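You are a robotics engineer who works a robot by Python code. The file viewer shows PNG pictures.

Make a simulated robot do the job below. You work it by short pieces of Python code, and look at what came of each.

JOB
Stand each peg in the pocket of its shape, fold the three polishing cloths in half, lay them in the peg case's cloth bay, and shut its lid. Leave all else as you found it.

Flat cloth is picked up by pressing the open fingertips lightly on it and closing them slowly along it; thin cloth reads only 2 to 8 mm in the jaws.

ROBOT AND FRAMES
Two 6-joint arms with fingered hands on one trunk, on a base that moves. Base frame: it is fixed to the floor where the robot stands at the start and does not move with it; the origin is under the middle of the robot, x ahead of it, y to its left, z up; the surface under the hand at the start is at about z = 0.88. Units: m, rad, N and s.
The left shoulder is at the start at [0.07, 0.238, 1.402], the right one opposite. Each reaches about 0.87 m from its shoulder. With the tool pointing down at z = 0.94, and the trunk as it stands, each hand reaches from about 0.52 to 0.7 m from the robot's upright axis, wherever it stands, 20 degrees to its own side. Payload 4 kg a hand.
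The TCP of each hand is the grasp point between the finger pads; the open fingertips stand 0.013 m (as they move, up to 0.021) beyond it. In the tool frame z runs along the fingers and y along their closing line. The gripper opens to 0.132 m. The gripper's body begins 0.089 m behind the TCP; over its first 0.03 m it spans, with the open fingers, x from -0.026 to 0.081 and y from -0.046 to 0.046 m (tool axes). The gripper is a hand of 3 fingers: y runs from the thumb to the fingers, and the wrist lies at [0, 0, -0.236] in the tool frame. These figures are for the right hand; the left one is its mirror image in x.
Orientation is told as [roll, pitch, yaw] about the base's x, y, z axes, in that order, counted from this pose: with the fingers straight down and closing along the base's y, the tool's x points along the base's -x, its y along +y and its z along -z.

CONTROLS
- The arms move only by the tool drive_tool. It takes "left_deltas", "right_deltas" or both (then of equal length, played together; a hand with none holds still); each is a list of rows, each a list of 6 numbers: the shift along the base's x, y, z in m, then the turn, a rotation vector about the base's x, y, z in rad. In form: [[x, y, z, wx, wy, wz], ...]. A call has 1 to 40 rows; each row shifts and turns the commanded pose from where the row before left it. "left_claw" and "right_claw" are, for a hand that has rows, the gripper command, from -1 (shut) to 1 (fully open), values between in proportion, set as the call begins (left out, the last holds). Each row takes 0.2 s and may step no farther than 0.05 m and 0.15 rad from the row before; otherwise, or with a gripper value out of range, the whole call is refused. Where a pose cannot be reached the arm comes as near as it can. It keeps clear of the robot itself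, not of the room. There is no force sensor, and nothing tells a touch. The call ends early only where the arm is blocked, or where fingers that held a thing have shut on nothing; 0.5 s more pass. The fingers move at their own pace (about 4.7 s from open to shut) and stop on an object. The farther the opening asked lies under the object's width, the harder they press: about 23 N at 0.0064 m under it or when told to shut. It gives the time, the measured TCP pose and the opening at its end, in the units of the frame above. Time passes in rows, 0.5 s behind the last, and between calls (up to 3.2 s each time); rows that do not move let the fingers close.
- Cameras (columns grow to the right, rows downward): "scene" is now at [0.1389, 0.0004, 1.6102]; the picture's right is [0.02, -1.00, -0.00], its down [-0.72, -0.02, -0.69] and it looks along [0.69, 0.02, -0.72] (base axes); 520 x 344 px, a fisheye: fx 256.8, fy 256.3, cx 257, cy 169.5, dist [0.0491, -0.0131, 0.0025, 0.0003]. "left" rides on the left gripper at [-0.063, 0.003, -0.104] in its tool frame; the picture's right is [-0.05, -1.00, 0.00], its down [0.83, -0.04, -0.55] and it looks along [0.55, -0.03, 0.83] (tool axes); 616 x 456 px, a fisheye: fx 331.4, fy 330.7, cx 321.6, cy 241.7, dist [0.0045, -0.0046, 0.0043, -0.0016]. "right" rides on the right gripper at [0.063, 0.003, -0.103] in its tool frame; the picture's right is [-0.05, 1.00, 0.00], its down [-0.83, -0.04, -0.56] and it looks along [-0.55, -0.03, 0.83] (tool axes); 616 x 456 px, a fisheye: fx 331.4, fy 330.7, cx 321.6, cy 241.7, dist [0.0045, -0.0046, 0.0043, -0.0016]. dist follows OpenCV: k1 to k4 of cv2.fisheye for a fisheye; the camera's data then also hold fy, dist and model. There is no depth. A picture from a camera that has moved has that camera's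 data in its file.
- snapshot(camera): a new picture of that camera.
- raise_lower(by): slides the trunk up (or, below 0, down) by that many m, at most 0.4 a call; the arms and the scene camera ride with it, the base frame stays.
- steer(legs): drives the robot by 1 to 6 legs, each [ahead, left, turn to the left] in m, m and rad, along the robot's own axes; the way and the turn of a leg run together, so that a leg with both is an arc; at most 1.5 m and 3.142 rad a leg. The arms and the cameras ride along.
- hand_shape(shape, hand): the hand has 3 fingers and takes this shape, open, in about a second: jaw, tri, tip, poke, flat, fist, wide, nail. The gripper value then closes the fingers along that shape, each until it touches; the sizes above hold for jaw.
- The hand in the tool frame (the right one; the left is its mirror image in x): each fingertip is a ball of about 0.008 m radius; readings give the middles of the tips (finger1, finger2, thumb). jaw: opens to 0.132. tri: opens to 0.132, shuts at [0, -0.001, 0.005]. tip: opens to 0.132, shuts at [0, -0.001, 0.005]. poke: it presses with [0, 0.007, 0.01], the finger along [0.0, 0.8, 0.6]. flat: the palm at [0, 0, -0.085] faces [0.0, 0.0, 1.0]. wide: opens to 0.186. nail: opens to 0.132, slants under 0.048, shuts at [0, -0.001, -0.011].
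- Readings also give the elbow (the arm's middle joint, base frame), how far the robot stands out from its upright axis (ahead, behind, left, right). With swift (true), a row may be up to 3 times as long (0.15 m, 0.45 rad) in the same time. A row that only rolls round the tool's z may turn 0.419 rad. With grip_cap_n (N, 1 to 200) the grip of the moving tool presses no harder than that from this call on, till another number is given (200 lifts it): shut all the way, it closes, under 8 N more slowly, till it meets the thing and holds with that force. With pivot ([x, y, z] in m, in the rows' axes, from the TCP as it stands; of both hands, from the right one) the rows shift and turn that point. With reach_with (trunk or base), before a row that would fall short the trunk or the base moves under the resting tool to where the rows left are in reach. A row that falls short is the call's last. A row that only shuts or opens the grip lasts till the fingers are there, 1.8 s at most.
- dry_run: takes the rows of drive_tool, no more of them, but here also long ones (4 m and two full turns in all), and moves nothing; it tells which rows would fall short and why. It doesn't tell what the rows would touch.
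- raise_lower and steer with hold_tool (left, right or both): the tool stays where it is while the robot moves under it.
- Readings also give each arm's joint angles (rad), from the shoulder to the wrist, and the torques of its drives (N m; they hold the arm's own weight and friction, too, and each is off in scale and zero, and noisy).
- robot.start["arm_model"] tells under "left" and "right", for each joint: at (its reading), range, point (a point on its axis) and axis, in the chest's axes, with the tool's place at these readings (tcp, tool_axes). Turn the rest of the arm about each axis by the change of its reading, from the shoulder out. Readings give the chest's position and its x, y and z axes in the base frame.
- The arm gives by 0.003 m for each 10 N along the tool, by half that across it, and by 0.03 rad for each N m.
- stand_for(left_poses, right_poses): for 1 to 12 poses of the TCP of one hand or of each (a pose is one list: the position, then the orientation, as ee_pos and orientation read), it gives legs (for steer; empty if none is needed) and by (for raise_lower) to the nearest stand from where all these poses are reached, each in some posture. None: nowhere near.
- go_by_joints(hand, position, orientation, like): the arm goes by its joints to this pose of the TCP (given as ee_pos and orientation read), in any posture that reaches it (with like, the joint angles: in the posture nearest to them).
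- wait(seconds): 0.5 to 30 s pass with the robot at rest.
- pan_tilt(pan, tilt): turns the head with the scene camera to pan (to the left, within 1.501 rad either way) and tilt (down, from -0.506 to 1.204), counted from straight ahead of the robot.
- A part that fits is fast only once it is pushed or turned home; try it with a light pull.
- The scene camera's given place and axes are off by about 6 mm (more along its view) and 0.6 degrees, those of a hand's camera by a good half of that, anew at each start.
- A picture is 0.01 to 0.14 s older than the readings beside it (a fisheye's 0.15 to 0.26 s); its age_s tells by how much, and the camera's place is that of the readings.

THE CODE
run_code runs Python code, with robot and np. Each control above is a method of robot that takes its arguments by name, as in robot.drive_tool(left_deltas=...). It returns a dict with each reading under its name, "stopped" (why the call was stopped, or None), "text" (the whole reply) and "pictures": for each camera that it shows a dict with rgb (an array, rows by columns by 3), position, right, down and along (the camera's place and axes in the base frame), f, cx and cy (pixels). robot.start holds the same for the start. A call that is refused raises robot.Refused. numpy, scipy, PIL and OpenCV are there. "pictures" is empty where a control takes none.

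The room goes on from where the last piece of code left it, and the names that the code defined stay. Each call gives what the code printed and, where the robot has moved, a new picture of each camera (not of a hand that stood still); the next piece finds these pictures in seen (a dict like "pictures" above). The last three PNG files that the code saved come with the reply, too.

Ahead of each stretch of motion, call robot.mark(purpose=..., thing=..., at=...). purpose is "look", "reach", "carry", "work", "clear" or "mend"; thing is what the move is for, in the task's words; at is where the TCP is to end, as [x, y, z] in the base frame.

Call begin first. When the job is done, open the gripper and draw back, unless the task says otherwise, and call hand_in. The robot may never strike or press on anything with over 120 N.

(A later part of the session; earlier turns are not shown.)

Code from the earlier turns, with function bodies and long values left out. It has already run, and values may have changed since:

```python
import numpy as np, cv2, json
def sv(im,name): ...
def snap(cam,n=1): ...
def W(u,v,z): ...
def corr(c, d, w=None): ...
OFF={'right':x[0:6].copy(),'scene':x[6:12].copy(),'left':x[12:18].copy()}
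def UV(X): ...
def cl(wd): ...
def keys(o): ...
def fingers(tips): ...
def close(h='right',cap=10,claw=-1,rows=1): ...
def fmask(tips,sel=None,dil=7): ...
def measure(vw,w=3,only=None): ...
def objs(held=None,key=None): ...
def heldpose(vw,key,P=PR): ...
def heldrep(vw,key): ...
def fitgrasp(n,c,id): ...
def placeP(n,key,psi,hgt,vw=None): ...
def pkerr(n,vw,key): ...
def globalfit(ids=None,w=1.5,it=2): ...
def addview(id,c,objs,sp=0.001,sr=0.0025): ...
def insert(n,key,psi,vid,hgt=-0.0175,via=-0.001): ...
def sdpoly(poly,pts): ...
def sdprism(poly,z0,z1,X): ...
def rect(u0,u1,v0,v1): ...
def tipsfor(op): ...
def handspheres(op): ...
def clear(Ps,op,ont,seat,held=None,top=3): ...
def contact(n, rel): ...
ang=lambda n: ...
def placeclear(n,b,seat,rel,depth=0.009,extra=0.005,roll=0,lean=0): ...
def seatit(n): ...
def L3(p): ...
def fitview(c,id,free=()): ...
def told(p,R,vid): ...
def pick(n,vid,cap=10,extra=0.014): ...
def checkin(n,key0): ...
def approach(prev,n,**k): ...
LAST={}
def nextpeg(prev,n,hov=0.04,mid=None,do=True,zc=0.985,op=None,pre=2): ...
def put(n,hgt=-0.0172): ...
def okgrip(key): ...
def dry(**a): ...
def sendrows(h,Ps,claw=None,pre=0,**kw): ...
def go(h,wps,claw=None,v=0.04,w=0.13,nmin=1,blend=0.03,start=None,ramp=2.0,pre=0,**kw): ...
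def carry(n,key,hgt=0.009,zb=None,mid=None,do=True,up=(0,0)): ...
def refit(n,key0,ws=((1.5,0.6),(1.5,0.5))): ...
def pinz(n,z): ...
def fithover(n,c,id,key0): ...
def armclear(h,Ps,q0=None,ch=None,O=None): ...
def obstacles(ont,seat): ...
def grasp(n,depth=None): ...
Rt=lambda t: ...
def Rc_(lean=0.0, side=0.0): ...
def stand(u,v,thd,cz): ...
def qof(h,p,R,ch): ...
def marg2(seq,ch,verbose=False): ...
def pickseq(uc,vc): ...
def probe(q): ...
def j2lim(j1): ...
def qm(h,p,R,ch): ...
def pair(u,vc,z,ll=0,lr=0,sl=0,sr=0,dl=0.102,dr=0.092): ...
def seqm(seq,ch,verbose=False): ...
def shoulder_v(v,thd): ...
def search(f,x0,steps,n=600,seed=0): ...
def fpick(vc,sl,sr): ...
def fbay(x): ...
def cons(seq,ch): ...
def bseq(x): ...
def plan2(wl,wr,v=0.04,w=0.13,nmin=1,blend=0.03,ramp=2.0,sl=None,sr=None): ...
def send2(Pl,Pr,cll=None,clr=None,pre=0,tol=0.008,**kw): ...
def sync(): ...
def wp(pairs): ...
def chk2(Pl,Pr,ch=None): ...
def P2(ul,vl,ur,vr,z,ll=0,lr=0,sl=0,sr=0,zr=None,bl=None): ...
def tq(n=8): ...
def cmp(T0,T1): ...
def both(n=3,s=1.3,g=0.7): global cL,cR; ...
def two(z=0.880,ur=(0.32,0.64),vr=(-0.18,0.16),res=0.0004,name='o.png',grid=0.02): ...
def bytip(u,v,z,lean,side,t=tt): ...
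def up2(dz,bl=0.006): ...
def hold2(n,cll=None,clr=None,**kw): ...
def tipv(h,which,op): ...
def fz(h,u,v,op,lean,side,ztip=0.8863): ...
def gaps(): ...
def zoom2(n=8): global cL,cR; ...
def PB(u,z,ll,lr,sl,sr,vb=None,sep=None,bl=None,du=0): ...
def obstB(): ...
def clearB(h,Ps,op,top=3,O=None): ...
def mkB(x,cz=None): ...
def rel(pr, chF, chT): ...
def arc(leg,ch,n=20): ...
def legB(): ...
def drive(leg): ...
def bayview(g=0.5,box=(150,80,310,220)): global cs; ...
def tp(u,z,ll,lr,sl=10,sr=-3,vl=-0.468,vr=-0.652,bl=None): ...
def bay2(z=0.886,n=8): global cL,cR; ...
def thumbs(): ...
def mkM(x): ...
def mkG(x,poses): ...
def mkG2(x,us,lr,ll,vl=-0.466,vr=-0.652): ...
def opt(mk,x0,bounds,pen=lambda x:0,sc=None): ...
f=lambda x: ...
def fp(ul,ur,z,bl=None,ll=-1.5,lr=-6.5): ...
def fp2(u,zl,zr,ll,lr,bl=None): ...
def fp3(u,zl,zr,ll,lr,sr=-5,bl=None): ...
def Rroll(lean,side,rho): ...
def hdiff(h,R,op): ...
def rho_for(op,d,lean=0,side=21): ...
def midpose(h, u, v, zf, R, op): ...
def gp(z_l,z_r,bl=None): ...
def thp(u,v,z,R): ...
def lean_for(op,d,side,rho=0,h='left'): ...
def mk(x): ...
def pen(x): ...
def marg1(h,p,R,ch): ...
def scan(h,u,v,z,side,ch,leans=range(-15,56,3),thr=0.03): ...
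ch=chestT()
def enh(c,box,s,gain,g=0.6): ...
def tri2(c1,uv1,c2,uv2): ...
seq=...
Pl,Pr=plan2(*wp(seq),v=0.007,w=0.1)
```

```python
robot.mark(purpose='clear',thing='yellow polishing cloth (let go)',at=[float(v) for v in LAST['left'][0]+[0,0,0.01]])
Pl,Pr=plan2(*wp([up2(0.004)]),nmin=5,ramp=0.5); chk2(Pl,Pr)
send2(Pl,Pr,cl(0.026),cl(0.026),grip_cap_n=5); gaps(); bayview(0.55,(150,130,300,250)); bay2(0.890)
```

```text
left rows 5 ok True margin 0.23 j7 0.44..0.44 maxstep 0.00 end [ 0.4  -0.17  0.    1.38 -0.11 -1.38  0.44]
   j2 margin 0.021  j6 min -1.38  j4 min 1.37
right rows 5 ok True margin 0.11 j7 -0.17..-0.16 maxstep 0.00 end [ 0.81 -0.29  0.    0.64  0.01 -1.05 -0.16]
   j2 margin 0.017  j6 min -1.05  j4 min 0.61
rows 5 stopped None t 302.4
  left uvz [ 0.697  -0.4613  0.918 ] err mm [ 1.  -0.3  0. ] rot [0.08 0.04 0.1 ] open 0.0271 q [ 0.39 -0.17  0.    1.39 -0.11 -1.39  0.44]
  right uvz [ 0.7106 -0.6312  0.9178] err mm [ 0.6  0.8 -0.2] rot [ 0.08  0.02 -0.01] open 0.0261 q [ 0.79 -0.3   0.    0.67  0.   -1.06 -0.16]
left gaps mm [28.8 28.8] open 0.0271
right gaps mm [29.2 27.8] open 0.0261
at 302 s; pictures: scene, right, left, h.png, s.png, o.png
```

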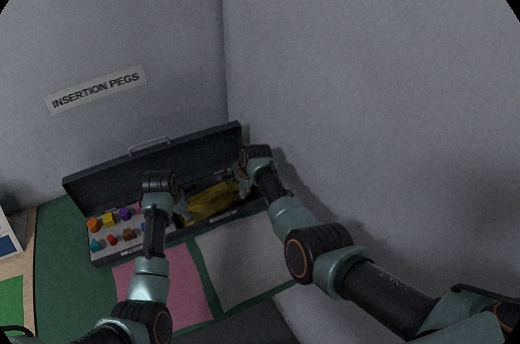

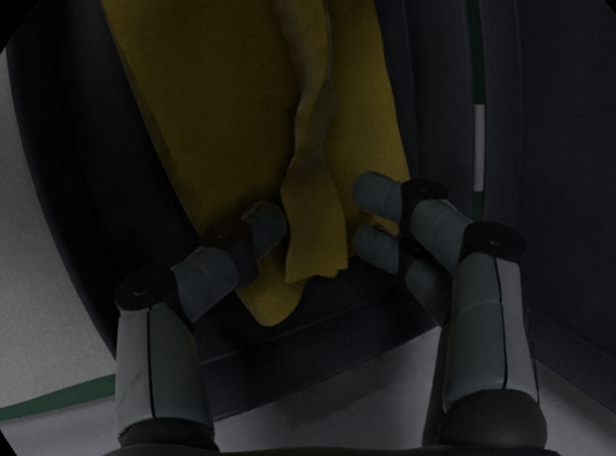

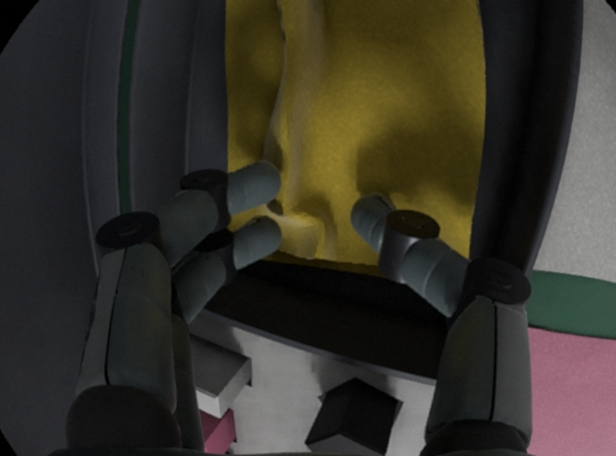

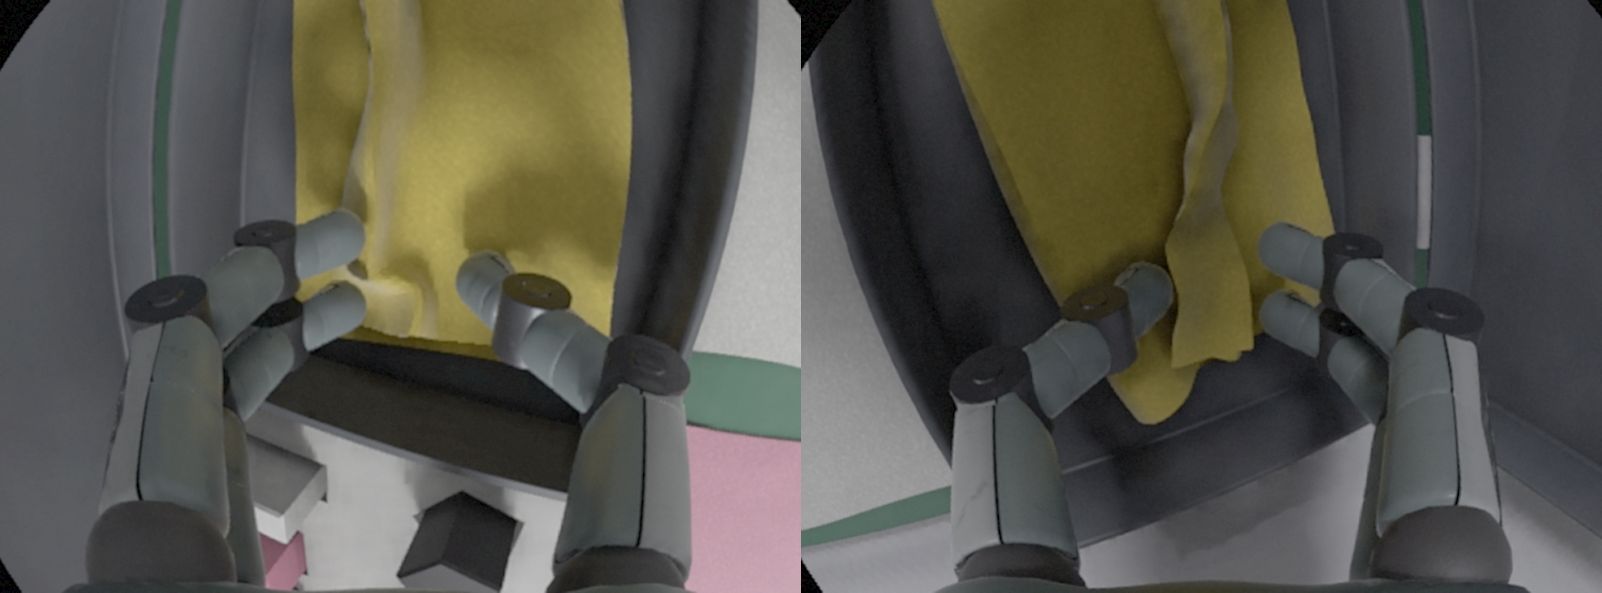

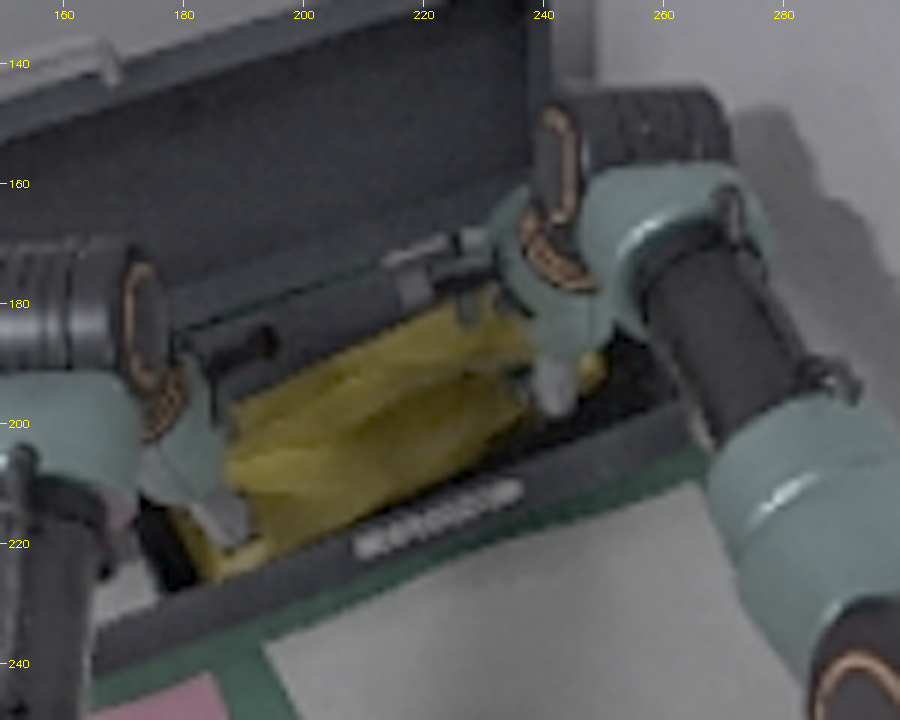

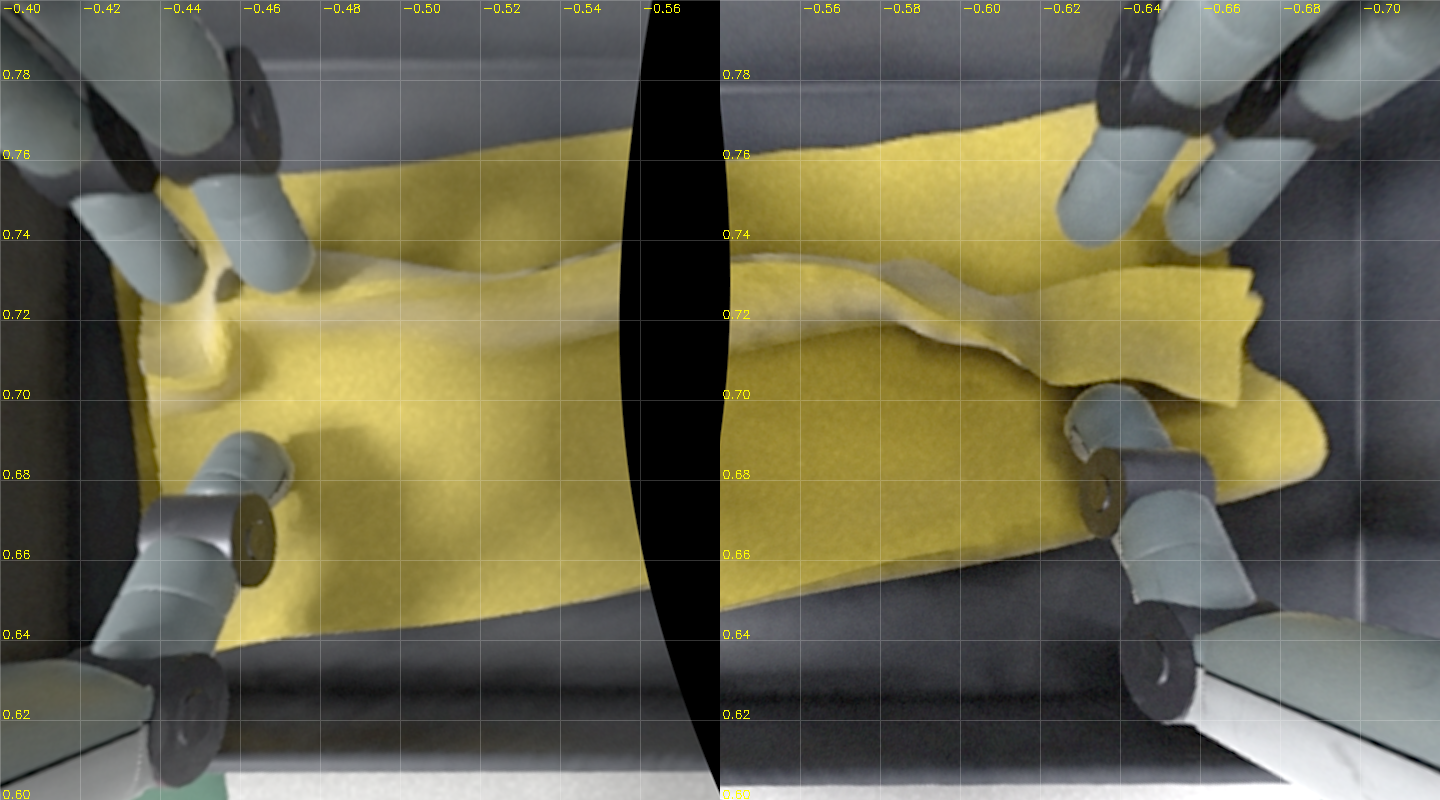

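```python
thumbs()
for u,v,z in((0.70,-0.634,0.909),(0.72,-0.634,0.909),(0.74,-0.634,0.909),(0.755,-0.634,0.909)): print(u,scan('right',u,v,z,-6,ch,range(10,55,1),thr=0.008))
for u,v,z in((0.69,-0.463,0.907),(0.748,-0.463,0.907),(0.69,-0.55,0.907),(0.75,-0.55,0.907)): print(u,v,scan('left',u,v,z,4,ch,range(-10,45,2),thr=0.012))
def bythumb(h,u,v,z,lean,side,op=0.003):
    R=Rc_(lean,side); return (W(u,v,z)-R@tipv(h,'thumb',op),R)
for h,a in(('right',(0.690,-0.634,0.9017,24,-6)),('right',(0.750,-0.632,0.9017,40,-6)),('left',(0.682,-0.464,0.9017,10,4)),('left',(0.739,-0.462,0.9017,14,4))):
    p,R=bythumb(h,*a); print(h,np.round(UV(p),4),[np.round(UV(p+R@tipv(h,w,0.003)),4).tolist() for w in('outer','inner')],round(marg1(h,p,R,ch),3),clearB(h,[(p,R)],0.003))
```

```text
left tips uvz [[0.7189, -0.4729, 0.9228], [0.7184, -0.4482, 0.9181], [0.6776, -0.4637, 0.9079]]
right tips uvz [[0.7324, -0.62, 0.9238], [0.7312, -0.6439, 0.9207], [0.6927, -0.6304, 0.9048]]
0.7 (21, 0.021, (20, 22))
0.72 (28, 0.018, (27, 29))
0.74 (35, 0.016, (35, 36))
0.755 (43, 0.013, (42, 44))
0.69 -0.463 (0, 0.144, (-8, 14))
0.748 -0.463 (14, 0.134, (4, 28))
0.69 -0.55 (6, 0.033, (4, 6))
0.75 -0.55 (22, 0.03, (20, 24))
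right [ 0.698  -0.6348  0.9096] [[0.7088, -0.6467, 0.9074], [0.7088, -0.6228, 0.9099]] -0.003 [('front', 8.7), ('floor', 12.5), ('room', 34.6)]
right [ 0.7555 -0.633   0.9115] [[0.7662, -0.6452, 0.9122], [0.7662, -0.6213, 0.9147]] 0.001 [('back', 8.2), ('floor', 12.5), ('room', 40.1)]
left [ 0.6916 -0.4636  0.9074] [[0.7019, -0.4519, 0.9031], [0.7019, -0.4758, 0.9047]] 0.054 [('floor', 12.5), ('front', 18.0), ('board', 29.0)]
left [ 0.7482 -0.4616  0.9081] [[0.7587, -0.4498, 0.9044], [0.7587, -0.4737, 0.9061]] 0.137 [('back', 4.1), ('floor', 12.5), ('board', 27.2)]
at 302 s; pictures: none, as the robot has not moved
```

```python
OP=0.008
def leanR(u): return float(np.interp(u,[0.68,0.70,0.72,0.74,0.755,0.76],[15,21,28,35.5,42.5,45]))
def rth(u,z,v=-0.633):
    l=25
    for _ in range(5): P=bythumb('right',u,v,z,l,-6,OP); l=leanR(UV(P[0])[0])
    return P
def lth(u,z,lean,v=-0.464,side=4): return bythumb('left',u,v,z,lean,side,OP)
robot.mark(purpose='mend',thing='yellow polishing cloth (smooth its top edge flat)',at=[float(v) for v in lth(0.737,0.9017,12)[0]])
Pl,Pr=plan2([lth(0.677,0.911,10)],[rth(0.688,0.910)],nmin=4); chk2(Pl,Pr)
send2(Pl,Pr,cl(OP),cl(OP),grip_cap_n=8); thumbs()
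Pl,Pr=plan2([lth(0.679,0.9017,8)+(0.003,),lth(0.695,0.9017,8)+(0,),lth(0.712,0.9017,8)],[rth(0.690,0.9017)+(0.003,),rth(0.705,0.9017)+(0,),rth(0.720,0.9017)],v=0.006,w=0.08); chk2(Pl,Pr); print(clearB('left',Pl,OP),clearB('right',Pr,OP))
both(4,1.3,0.55); bay2(0.890)
```

```text
left rows 4 ok True margin 0.21 j7 0.44..0.44 maxstep 0.08 end [ 0.55 -0.19  0.    1.18 -0.18 -1.54  0.44]
   j2 margin 0.020  j6 min -1.54  j4 min 1.18
right rows 4 ok True margin 0.10 j7 -0.16..-0.14 maxstep 0.03 end [ 0.85 -0.3   0.    0.6  -0.04 -1.12 -0.14]
   j2 margin 0.017  j6 min -1.12  j4 min 0.60
rows 4 stopped None t 303.8
  left uvz [ 0.6898 -0.4636  0.9177] err mm [ 0.7 -0.   0.5] rot [-0.16 -0.12 -0.18] open 0.0079 q [ 0.54 -0.19  0.    1.21 -0.18 -1.55  0.44]
  right uvz [ 0.699  -0.6337  0.9184] err mm [0.3 0.2 0.1] rot [-0.04 -0.3  -0.16] open 0.0089 q [ 0.82 -0.31  0.    0.65 -0.06 -1.14 -0.14]
left tips uvz [[0.7008, -0.4758, 0.9153], [0.702, -0.4517, 0.9133], [0.679, -0.4642, 0.912]]
right tips uvz [[0.7118, -0.6218, 0.9195], [0.7124, -0.6463, 0.9161], [0.6889, -0.6327, 0.9094]]
left rows 9 ok True margin 0.21 j7 0.44..0.46 maxstep 0.04 end [ 0.71 -0.14  0.    0.89 -0.1  -1.45  0.46]
   j2 margin 0.046  j6 min -1.55  j4 min 0.89
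right rows 9 ok True margin 0.10 j7 -0.17..-0.14 maxstep 0.03 end [ 0.81 -0.3   0.    0.57 -0.01 -0.88 -0.17]
   j2 margin 0.015  j6 min -1.12  j4 min 0.55
[('floor', 12.5), ('front', 19.9), ('back', 22.2)] [('floor', 12.5), ('front', 14.6), ('back', 30.4)]
at 304 s; pictures: scene, right, left, h.png, o.png
```

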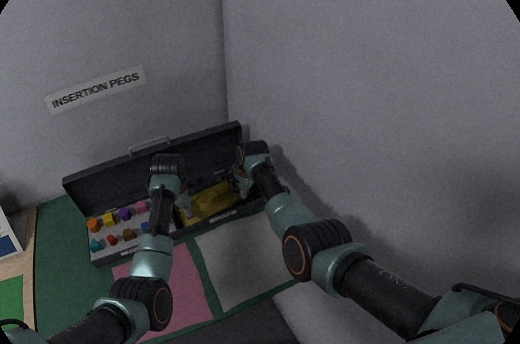

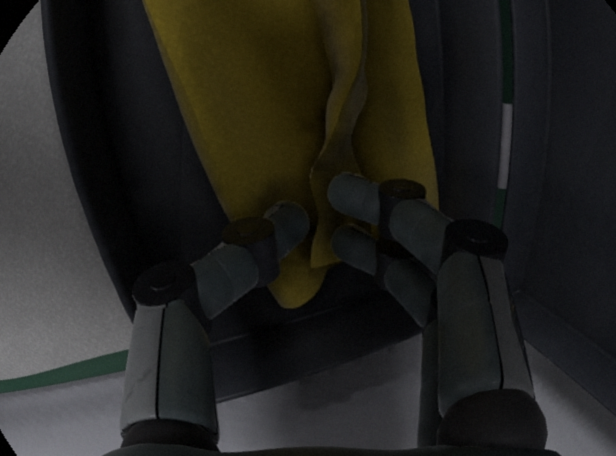

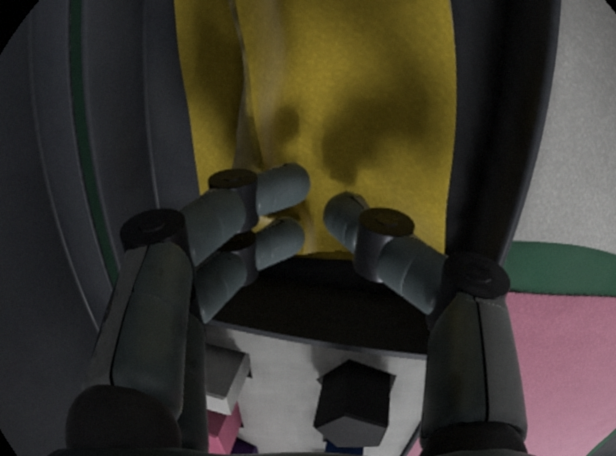

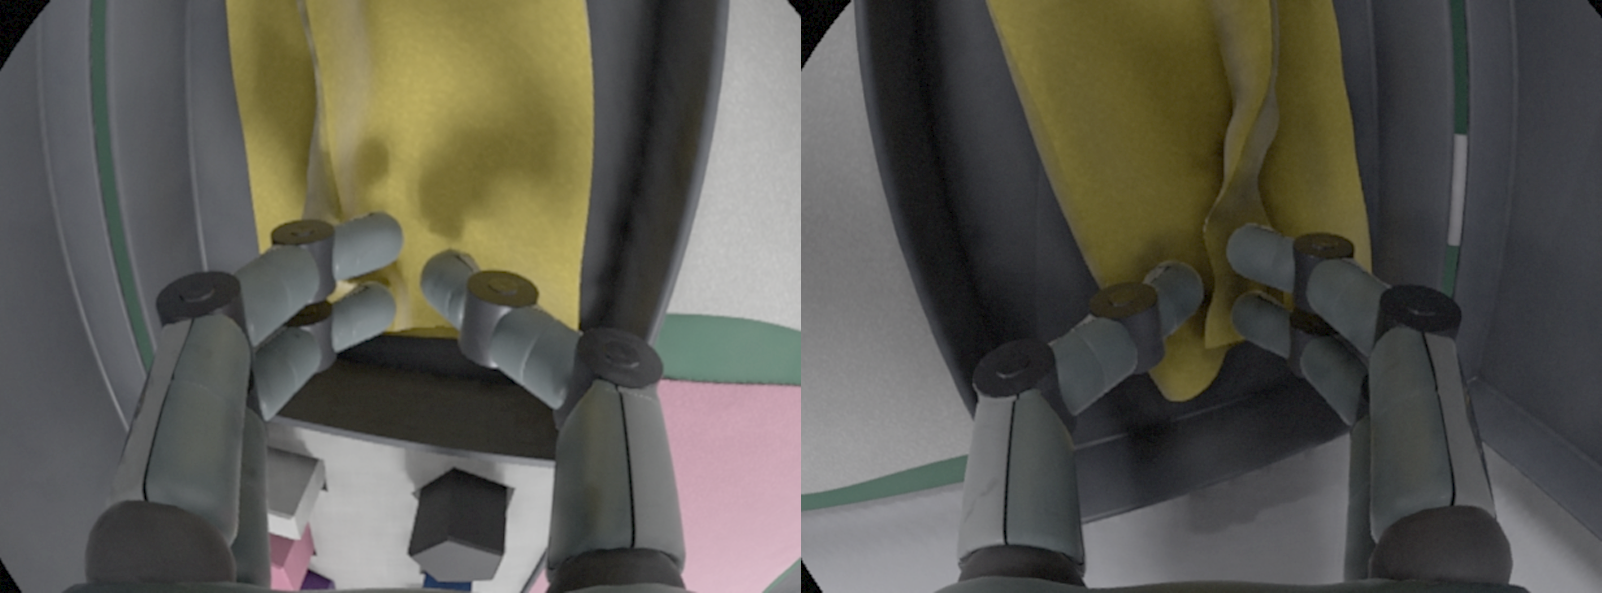

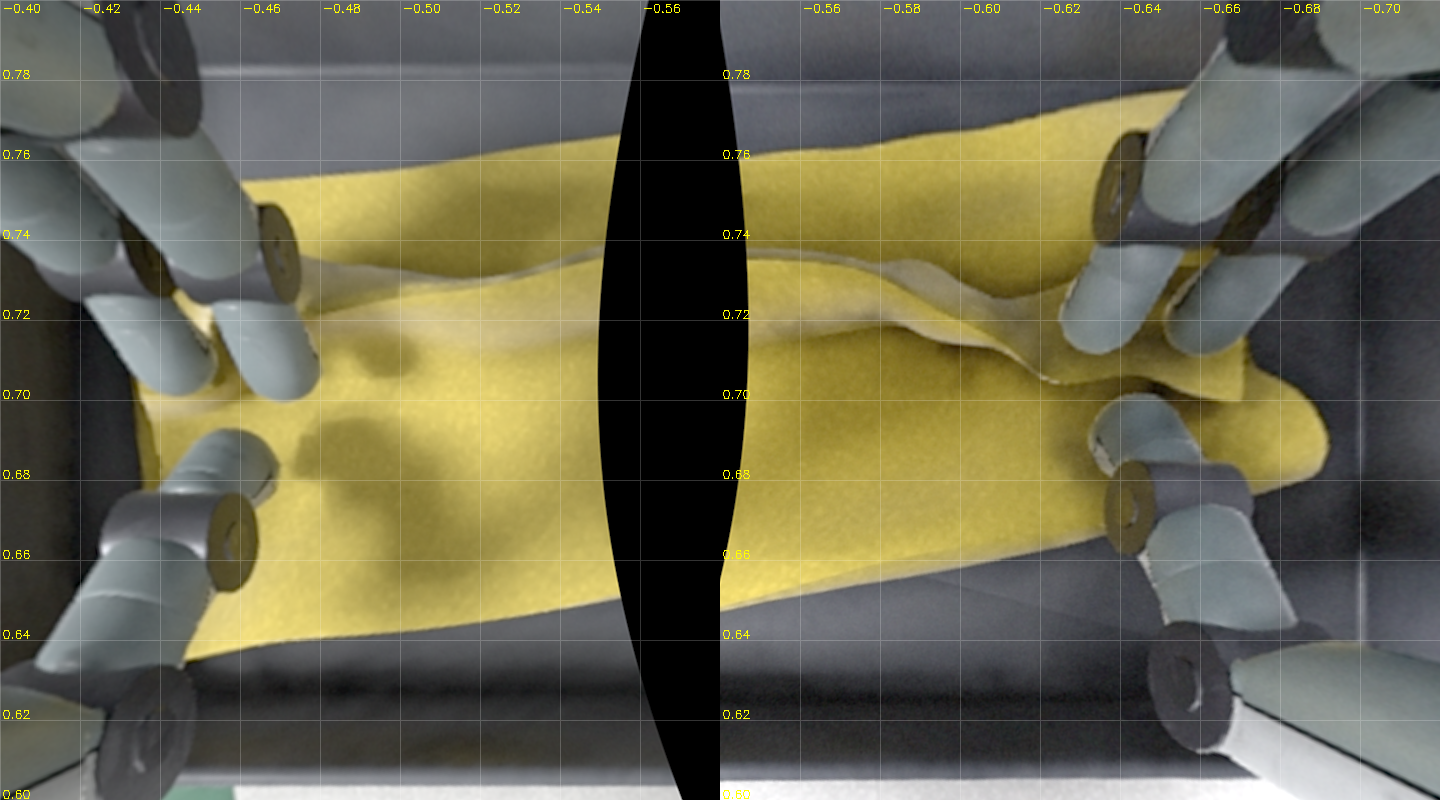

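```python
send2(Pl,Pr,cl(OP),cl(OP),grip_cap_n=8); thumbs(); both(4,1.3,0.55); bay2(0.890)
```

```text
rows 9 stopped None t 306.0
  left uvz [ 0.725  -0.4642  0.9072] err mm [ 0.7 -0.6 -0.3] rot [ 0.22  0.02 -0.01] open 0.0073 q [ 0.7  -0.14  0.    0.92 -0.11 -1.46  0.46]
  right uvz [ 0.7295 -0.6333  0.9114] err mm [ 0.5  0.8 -0.4] rot [-0.01  0.15 -0.17] open 0.0083 q [ 0.79 -0.3   0.    0.61 -0.03 -0.9  -0.16]
left tips uvz [[0.7372, -0.4771, 0.9046], [0.7373, -0.4523, 0.9033], [0.7138, -0.4643, 0.9016]]
right tips uvz [[0.7432, -0.6213, 0.9146], [0.7428, -0.6461, 0.9115], [0.7211, -0.6322, 0.9008]]
at 306 s; pictures: scene, right, left, h.png, o.png
```

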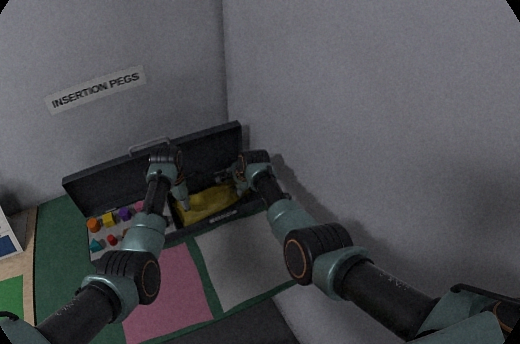

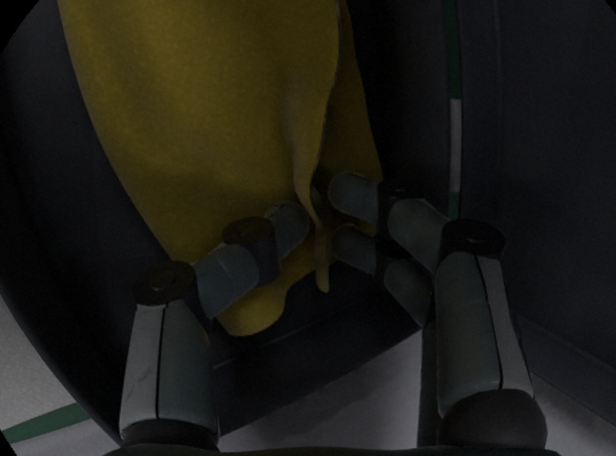

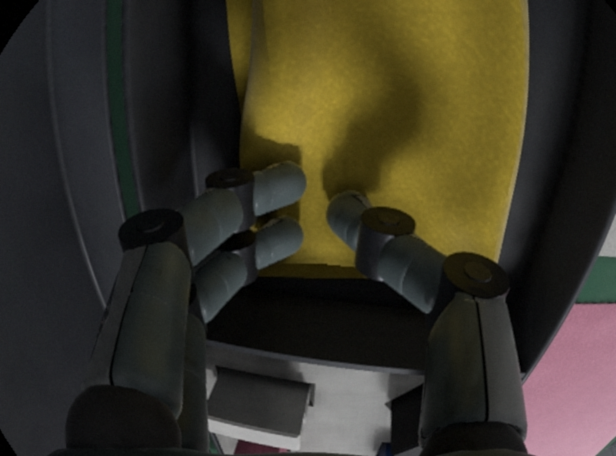

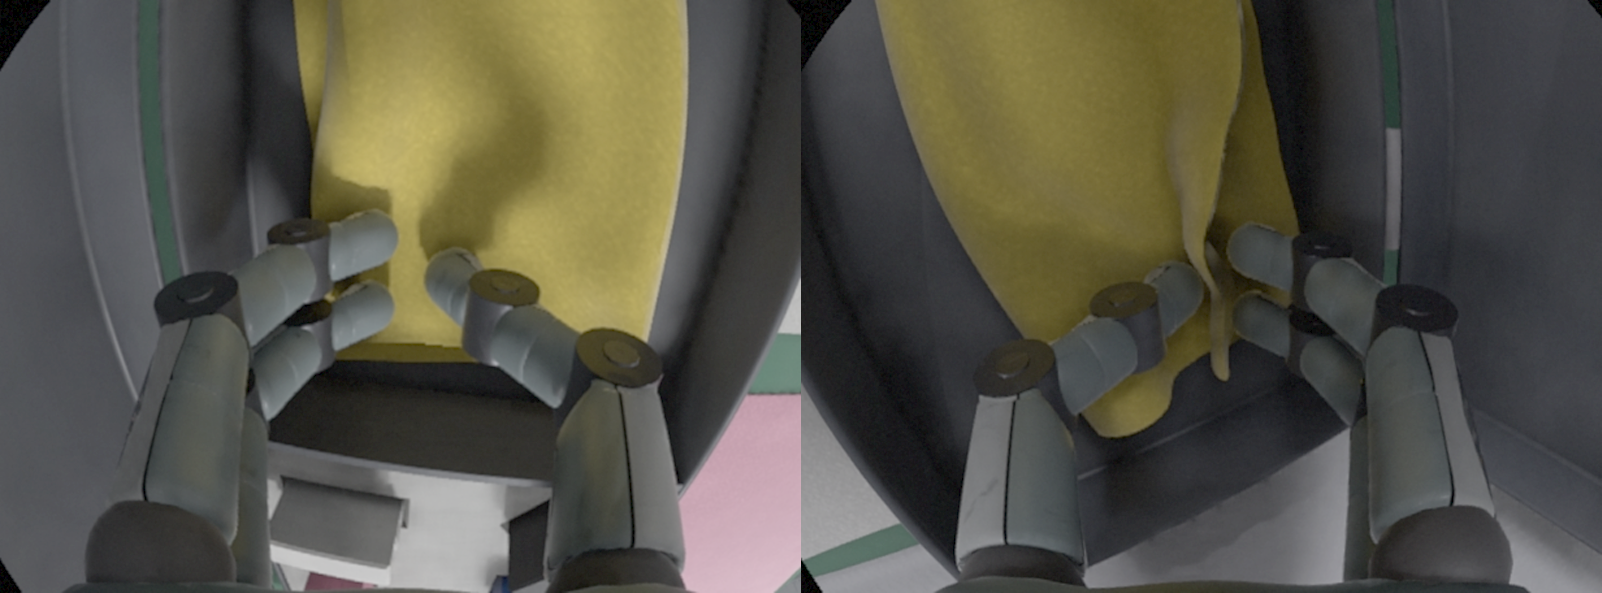

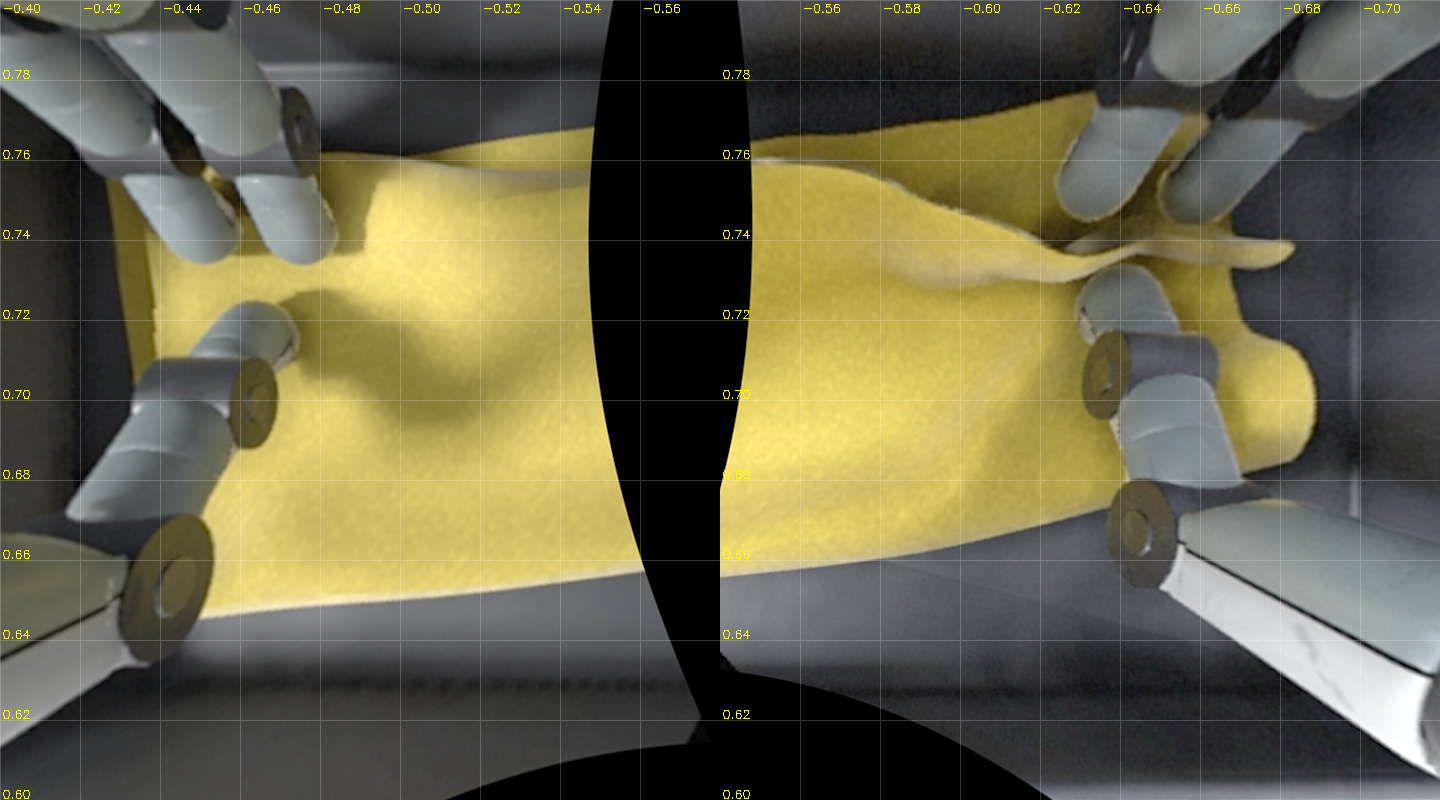

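```python
cR=snap('right',24); sv(enh(cR,(200,0,420,350),4.2,3.2),'z.png')
cs=snap('scene',30); sv(enh(cs,(175,160,270,230),11,2.0),'s.png')
print(np.round(UV(corr(cR,OFF['right'])['position']),4))
```

```text
[ 0.6767 -0.5804  1.0095]
at 306 s; pictures: z.png, s.png
```

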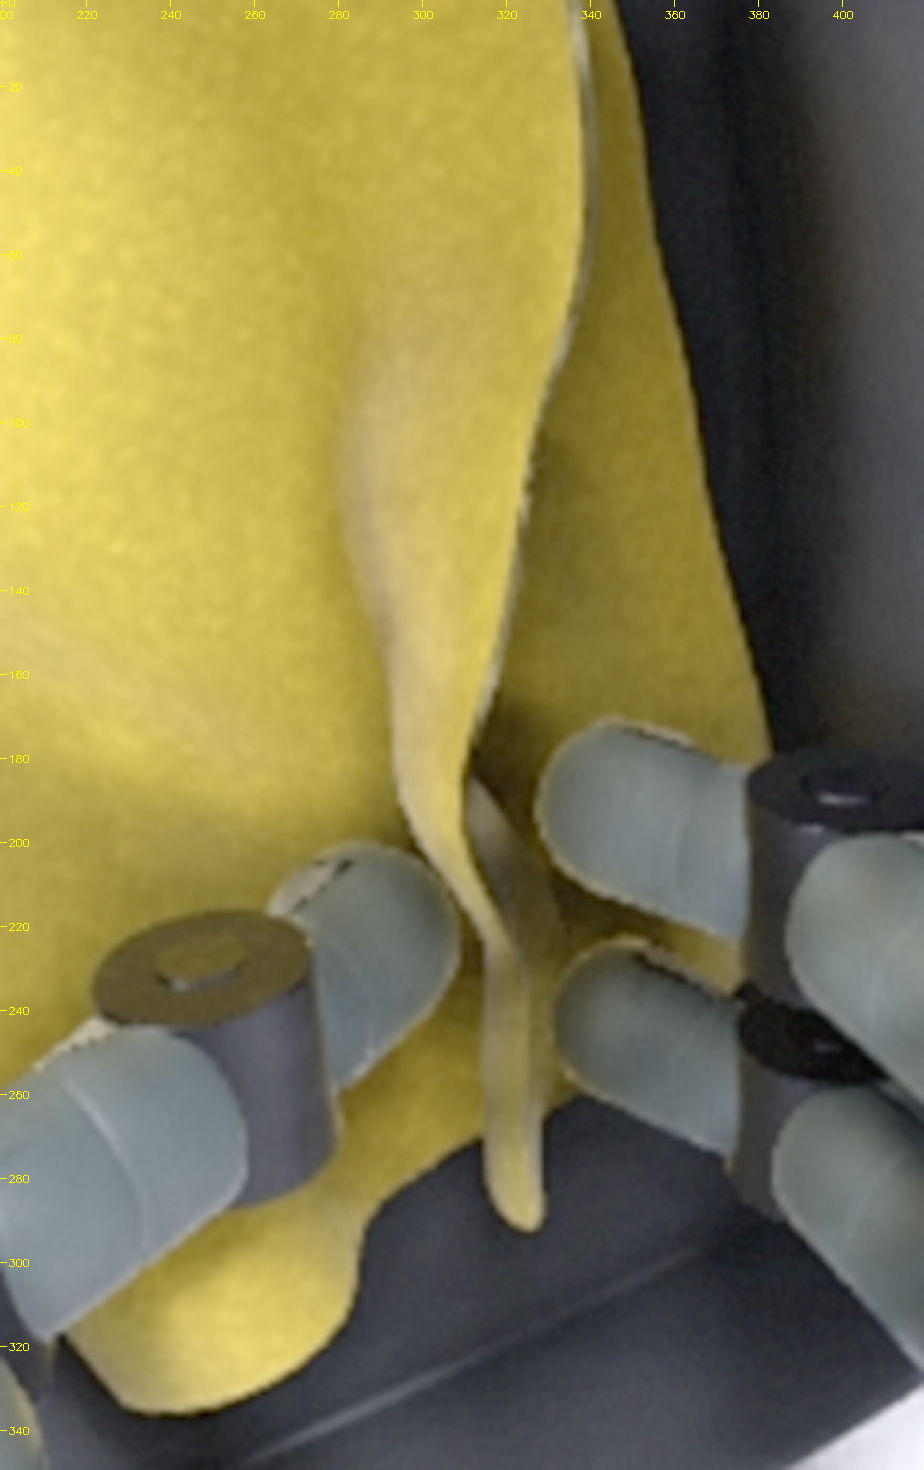

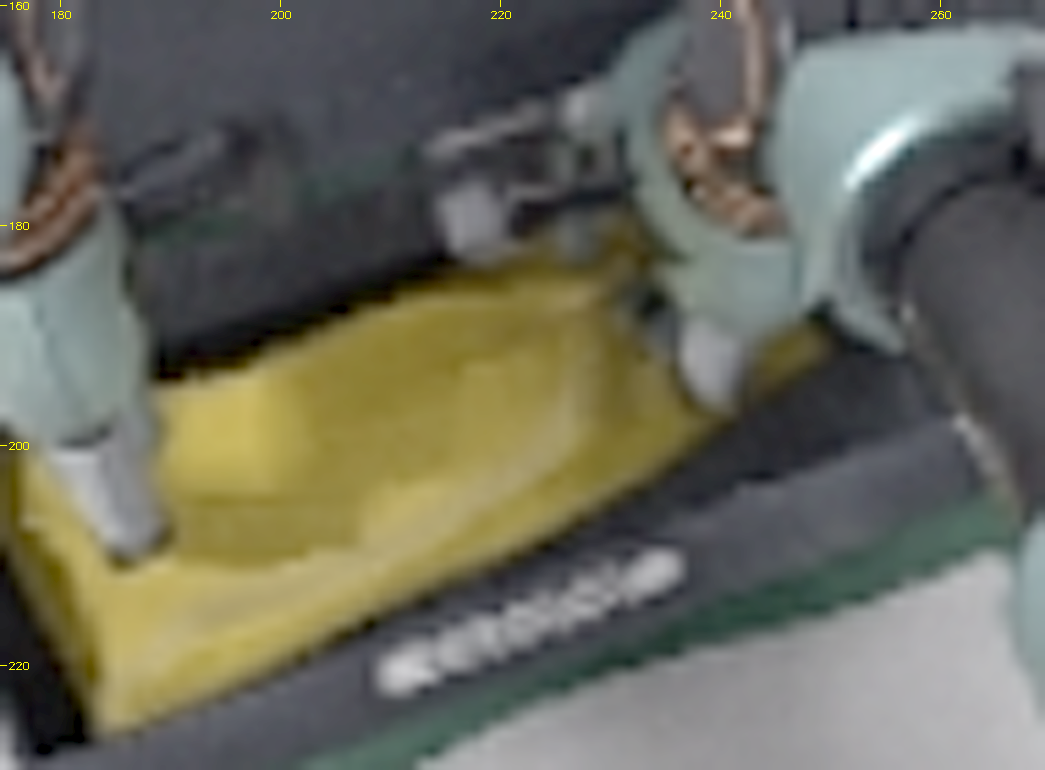

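```python
Pl,Pr=plan2([LAST['left']],[LAST['right']],nmin=5,ramp=0.5)
send2(Pl,Pr,cl(OP),-1,grip_cap_n=5); gaps()
u0=UV(LAST['right'][0]); print(u0)
def rp(u,z,v=-0.634): return (W(u,v,z),Rc_(leanR(u)-(z-0.909)*130,-6))
Pl,Pr=plan2([LAST['left']+(0.003,),LAST['left']],[rp(0.733,0.9205)+(0.003,),rp(0.747,0.9195)],v=0.006,w=0.08); chk2(Pl,Pr); print(clearB('right',Pr,0.003))
send2(Pl,Pr,cl(OP),-1,grip_cap_n=5); gaps(); cR=snap('right',16); sv(enh(cR,(200,0,420,350),4.2,3.2),'z.png'); bay2(0.890)
```

```text
rows 5 stopped None t 308.0
  left uvz [ 0.725  -0.4641  0.9071] err mm [ 0.6 -0.5 -0.4] rot [ 0.27  0.03 -0.01] open 0.0073 q [ 0.7  -0.14  0.    0.92 -0.11 -1.46  0.46]
  right uvz [ 0.7293 -0.6331  0.9114] err mm [ 0.3  1.  -0.4] rot [-0.01  0.15 -0.17] open 0.0 q [ 0.79 -0.3   0.    0.61 -0.03 -0.9  -0.16]
left gaps mm [10.9 10.4] open 0.0073
right gaps mm [2.2 1.7] open 0.0
[ 0.72901555 -0.63406455  0.9118285 ]
left rows 6 ok True margin 0.26 j7 0.46..0.46 maxstep 0.00 end [ 0.71 -0.14  0.    0.89 -0.1  -1.45  0.46]
   j2 margin 0.147  j6 min -1.45  j4 min 0.89
right rows 6 ok True margin 0.10 j7 -0.19..-0.16 maxstep 0.05 end [ 0.8  -0.3   0.    0.57  0.01 -0.76 -0.19]
   j2 margin 0.011  j6 min -0.89  j4 min 0.57
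[('floor', 13.8), ('back', 16.7), ('front', 33.3)]
rows 6 stopped None t 309.6
  left uvz [ 0.725  -0.4641  0.9071] err mm [ 0.6 -0.5 -0.4] rot [ 0.27  0.03 -0.01] open 0.0073 q [ 0.7  -0.14  0.    0.92 -0.11 -1.46  0.46]
  right uvz [ 0.7468 -0.6332  0.9192] err mm [-0.2  0.8 -0.3] rot [ 0.1  -0.11 -0.03] open 0.0 q [ 0.78 -0.3   0.    0.62  0.   -0.78 -0.19]
left gaps mm [10.9 10.4] open 0.0073
right gaps mm [2.2 1.7] open 0.0
at 310 s; pictures: scene, right, z.png, o.png
```

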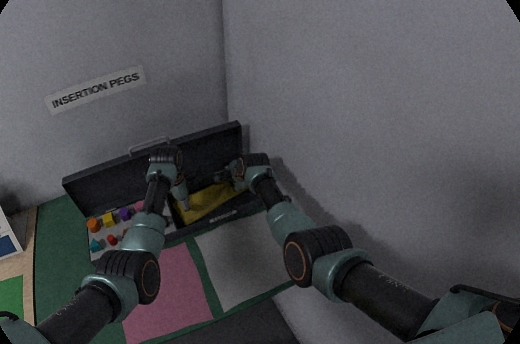

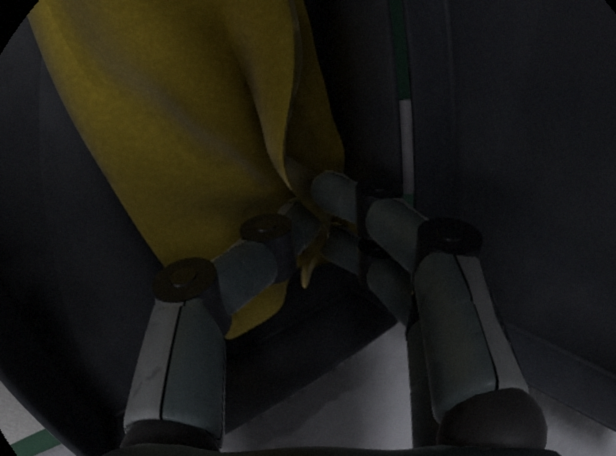

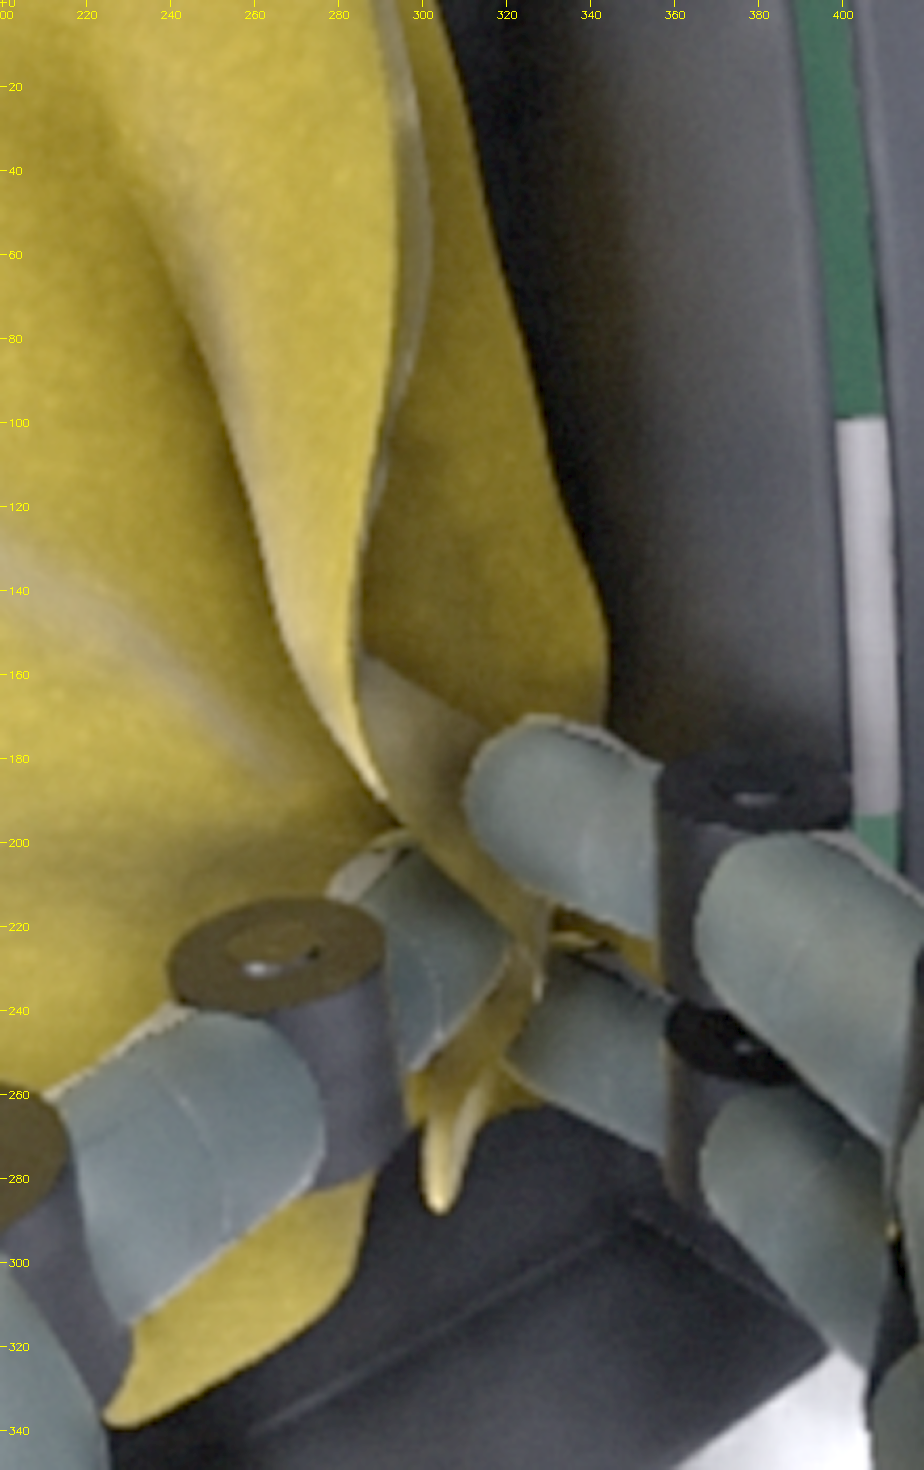

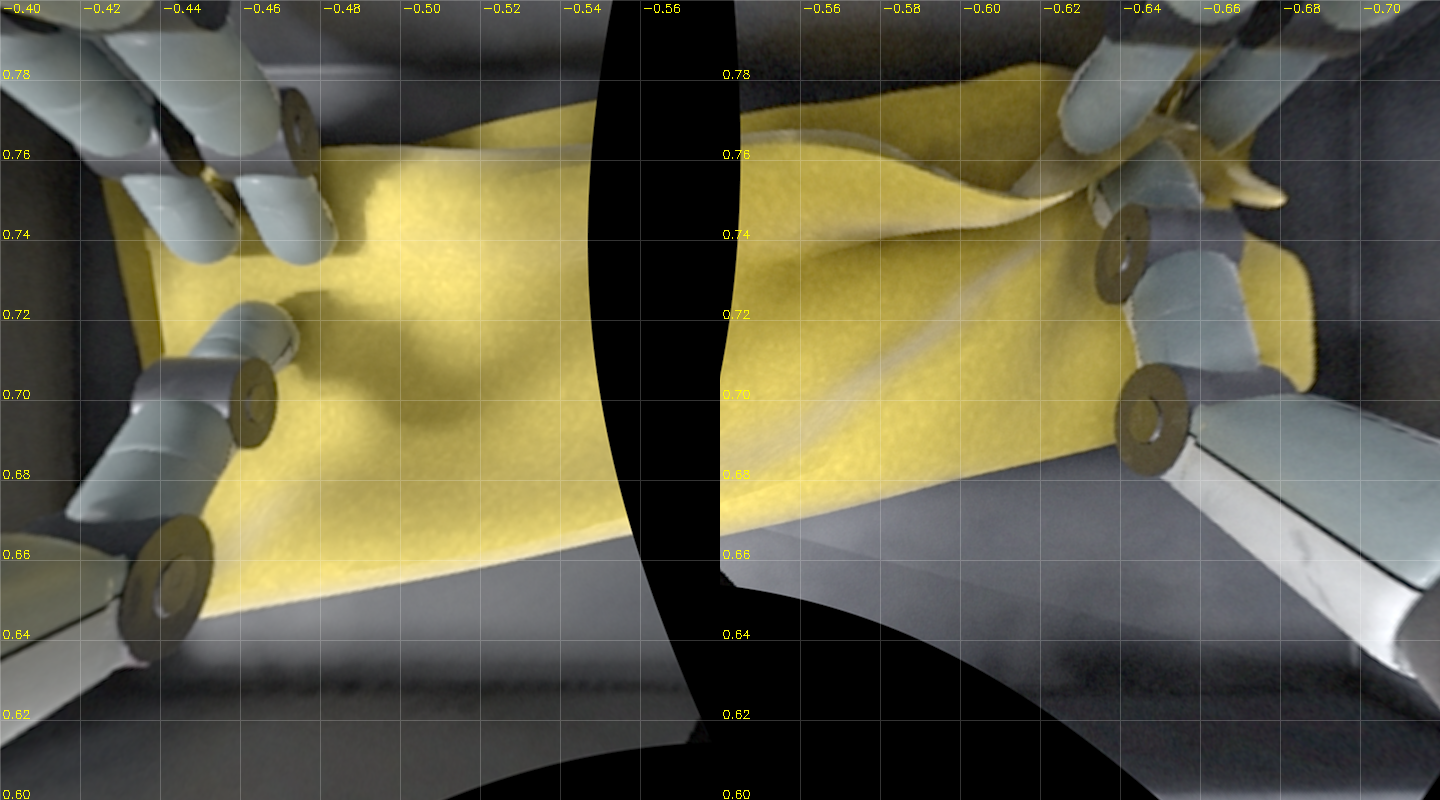

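```python
Pl,Pr=plan2([LAST['left']+(0.003,),LAST['left']],[rp(0.744,0.9145)+(0.003,),rp(0.733,0.9105)],v=0.005,w=0.08); chk2(Pl,Pr); print(clearB('right',Pr,0.003), UV(Pr[-1][0]+Pr[-1][1]@tipv('right','thumb',0.001)))
send2(Pl,Pr,cl(OP),-1,grip_cap_n=5); gaps(); thumbs(); cR=snap('right',16); sv(enh(cR,(200,0,420,350),4.2,3.2),'z.png'); bay2(0.890)
```

```text
left rows 6 ok True margin 0.26 j7 0.46..0.46 maxstep 0.00 end [ 0.71 -0.14  0.    0.89 -0.1  -1.45  0.46]
   j2 margin 0.147  j6 min -1.45  j4 min 0.89
right rows 6 ok True margin 0.10 j7 -0.19..-0.17 maxstep 0.03 end [ 0.82 -0.3   0.    0.55 -0.   -0.84 -0.17]
   j2 margin 0.011  j6 min -0.84  j4 min 0.55
[('floor', 12.3), ('back', 16.7), ('front', 35.7)] [ 0.72716364 -0.6331119   0.90205025]
rows 6 stopped None t 311.3
  left uvz [ 0.725  -0.4641  0.9071] err mm [ 0.6 -0.5 -0.4] rot [ 0.27  0.03 -0.01] open 0.0073 q [ 0.7  -0.14  0.    0.92 -0.11 -1.46  0.46]
  right uvz [ 0.7335 -0.6338  0.9106] err mm [0.5 0.2 0.1] rot [ 0.21 -0.11 -0.03] open 0.0 q [ 0.79 -0.3   0.    0.6  -0.01 -0.86 -0.17]
left gaps mm [10.9 10.4] open 0.0073
right gaps mm [2.2 1.7] open 0.0
left tips uvz [[0.7372, -0.477, 0.9045], [0.7372, -0.4522, 0.9032], [0.7137, -0.4641, 0.9015]]
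right tips uvz [[0.7421, -0.6217, 0.9089], [0.7419, -0.6451, 0.9078], [0.7305, -0.6333, 0.901]]
at 311 s; pictures: scene, right, z.png, o.png
```

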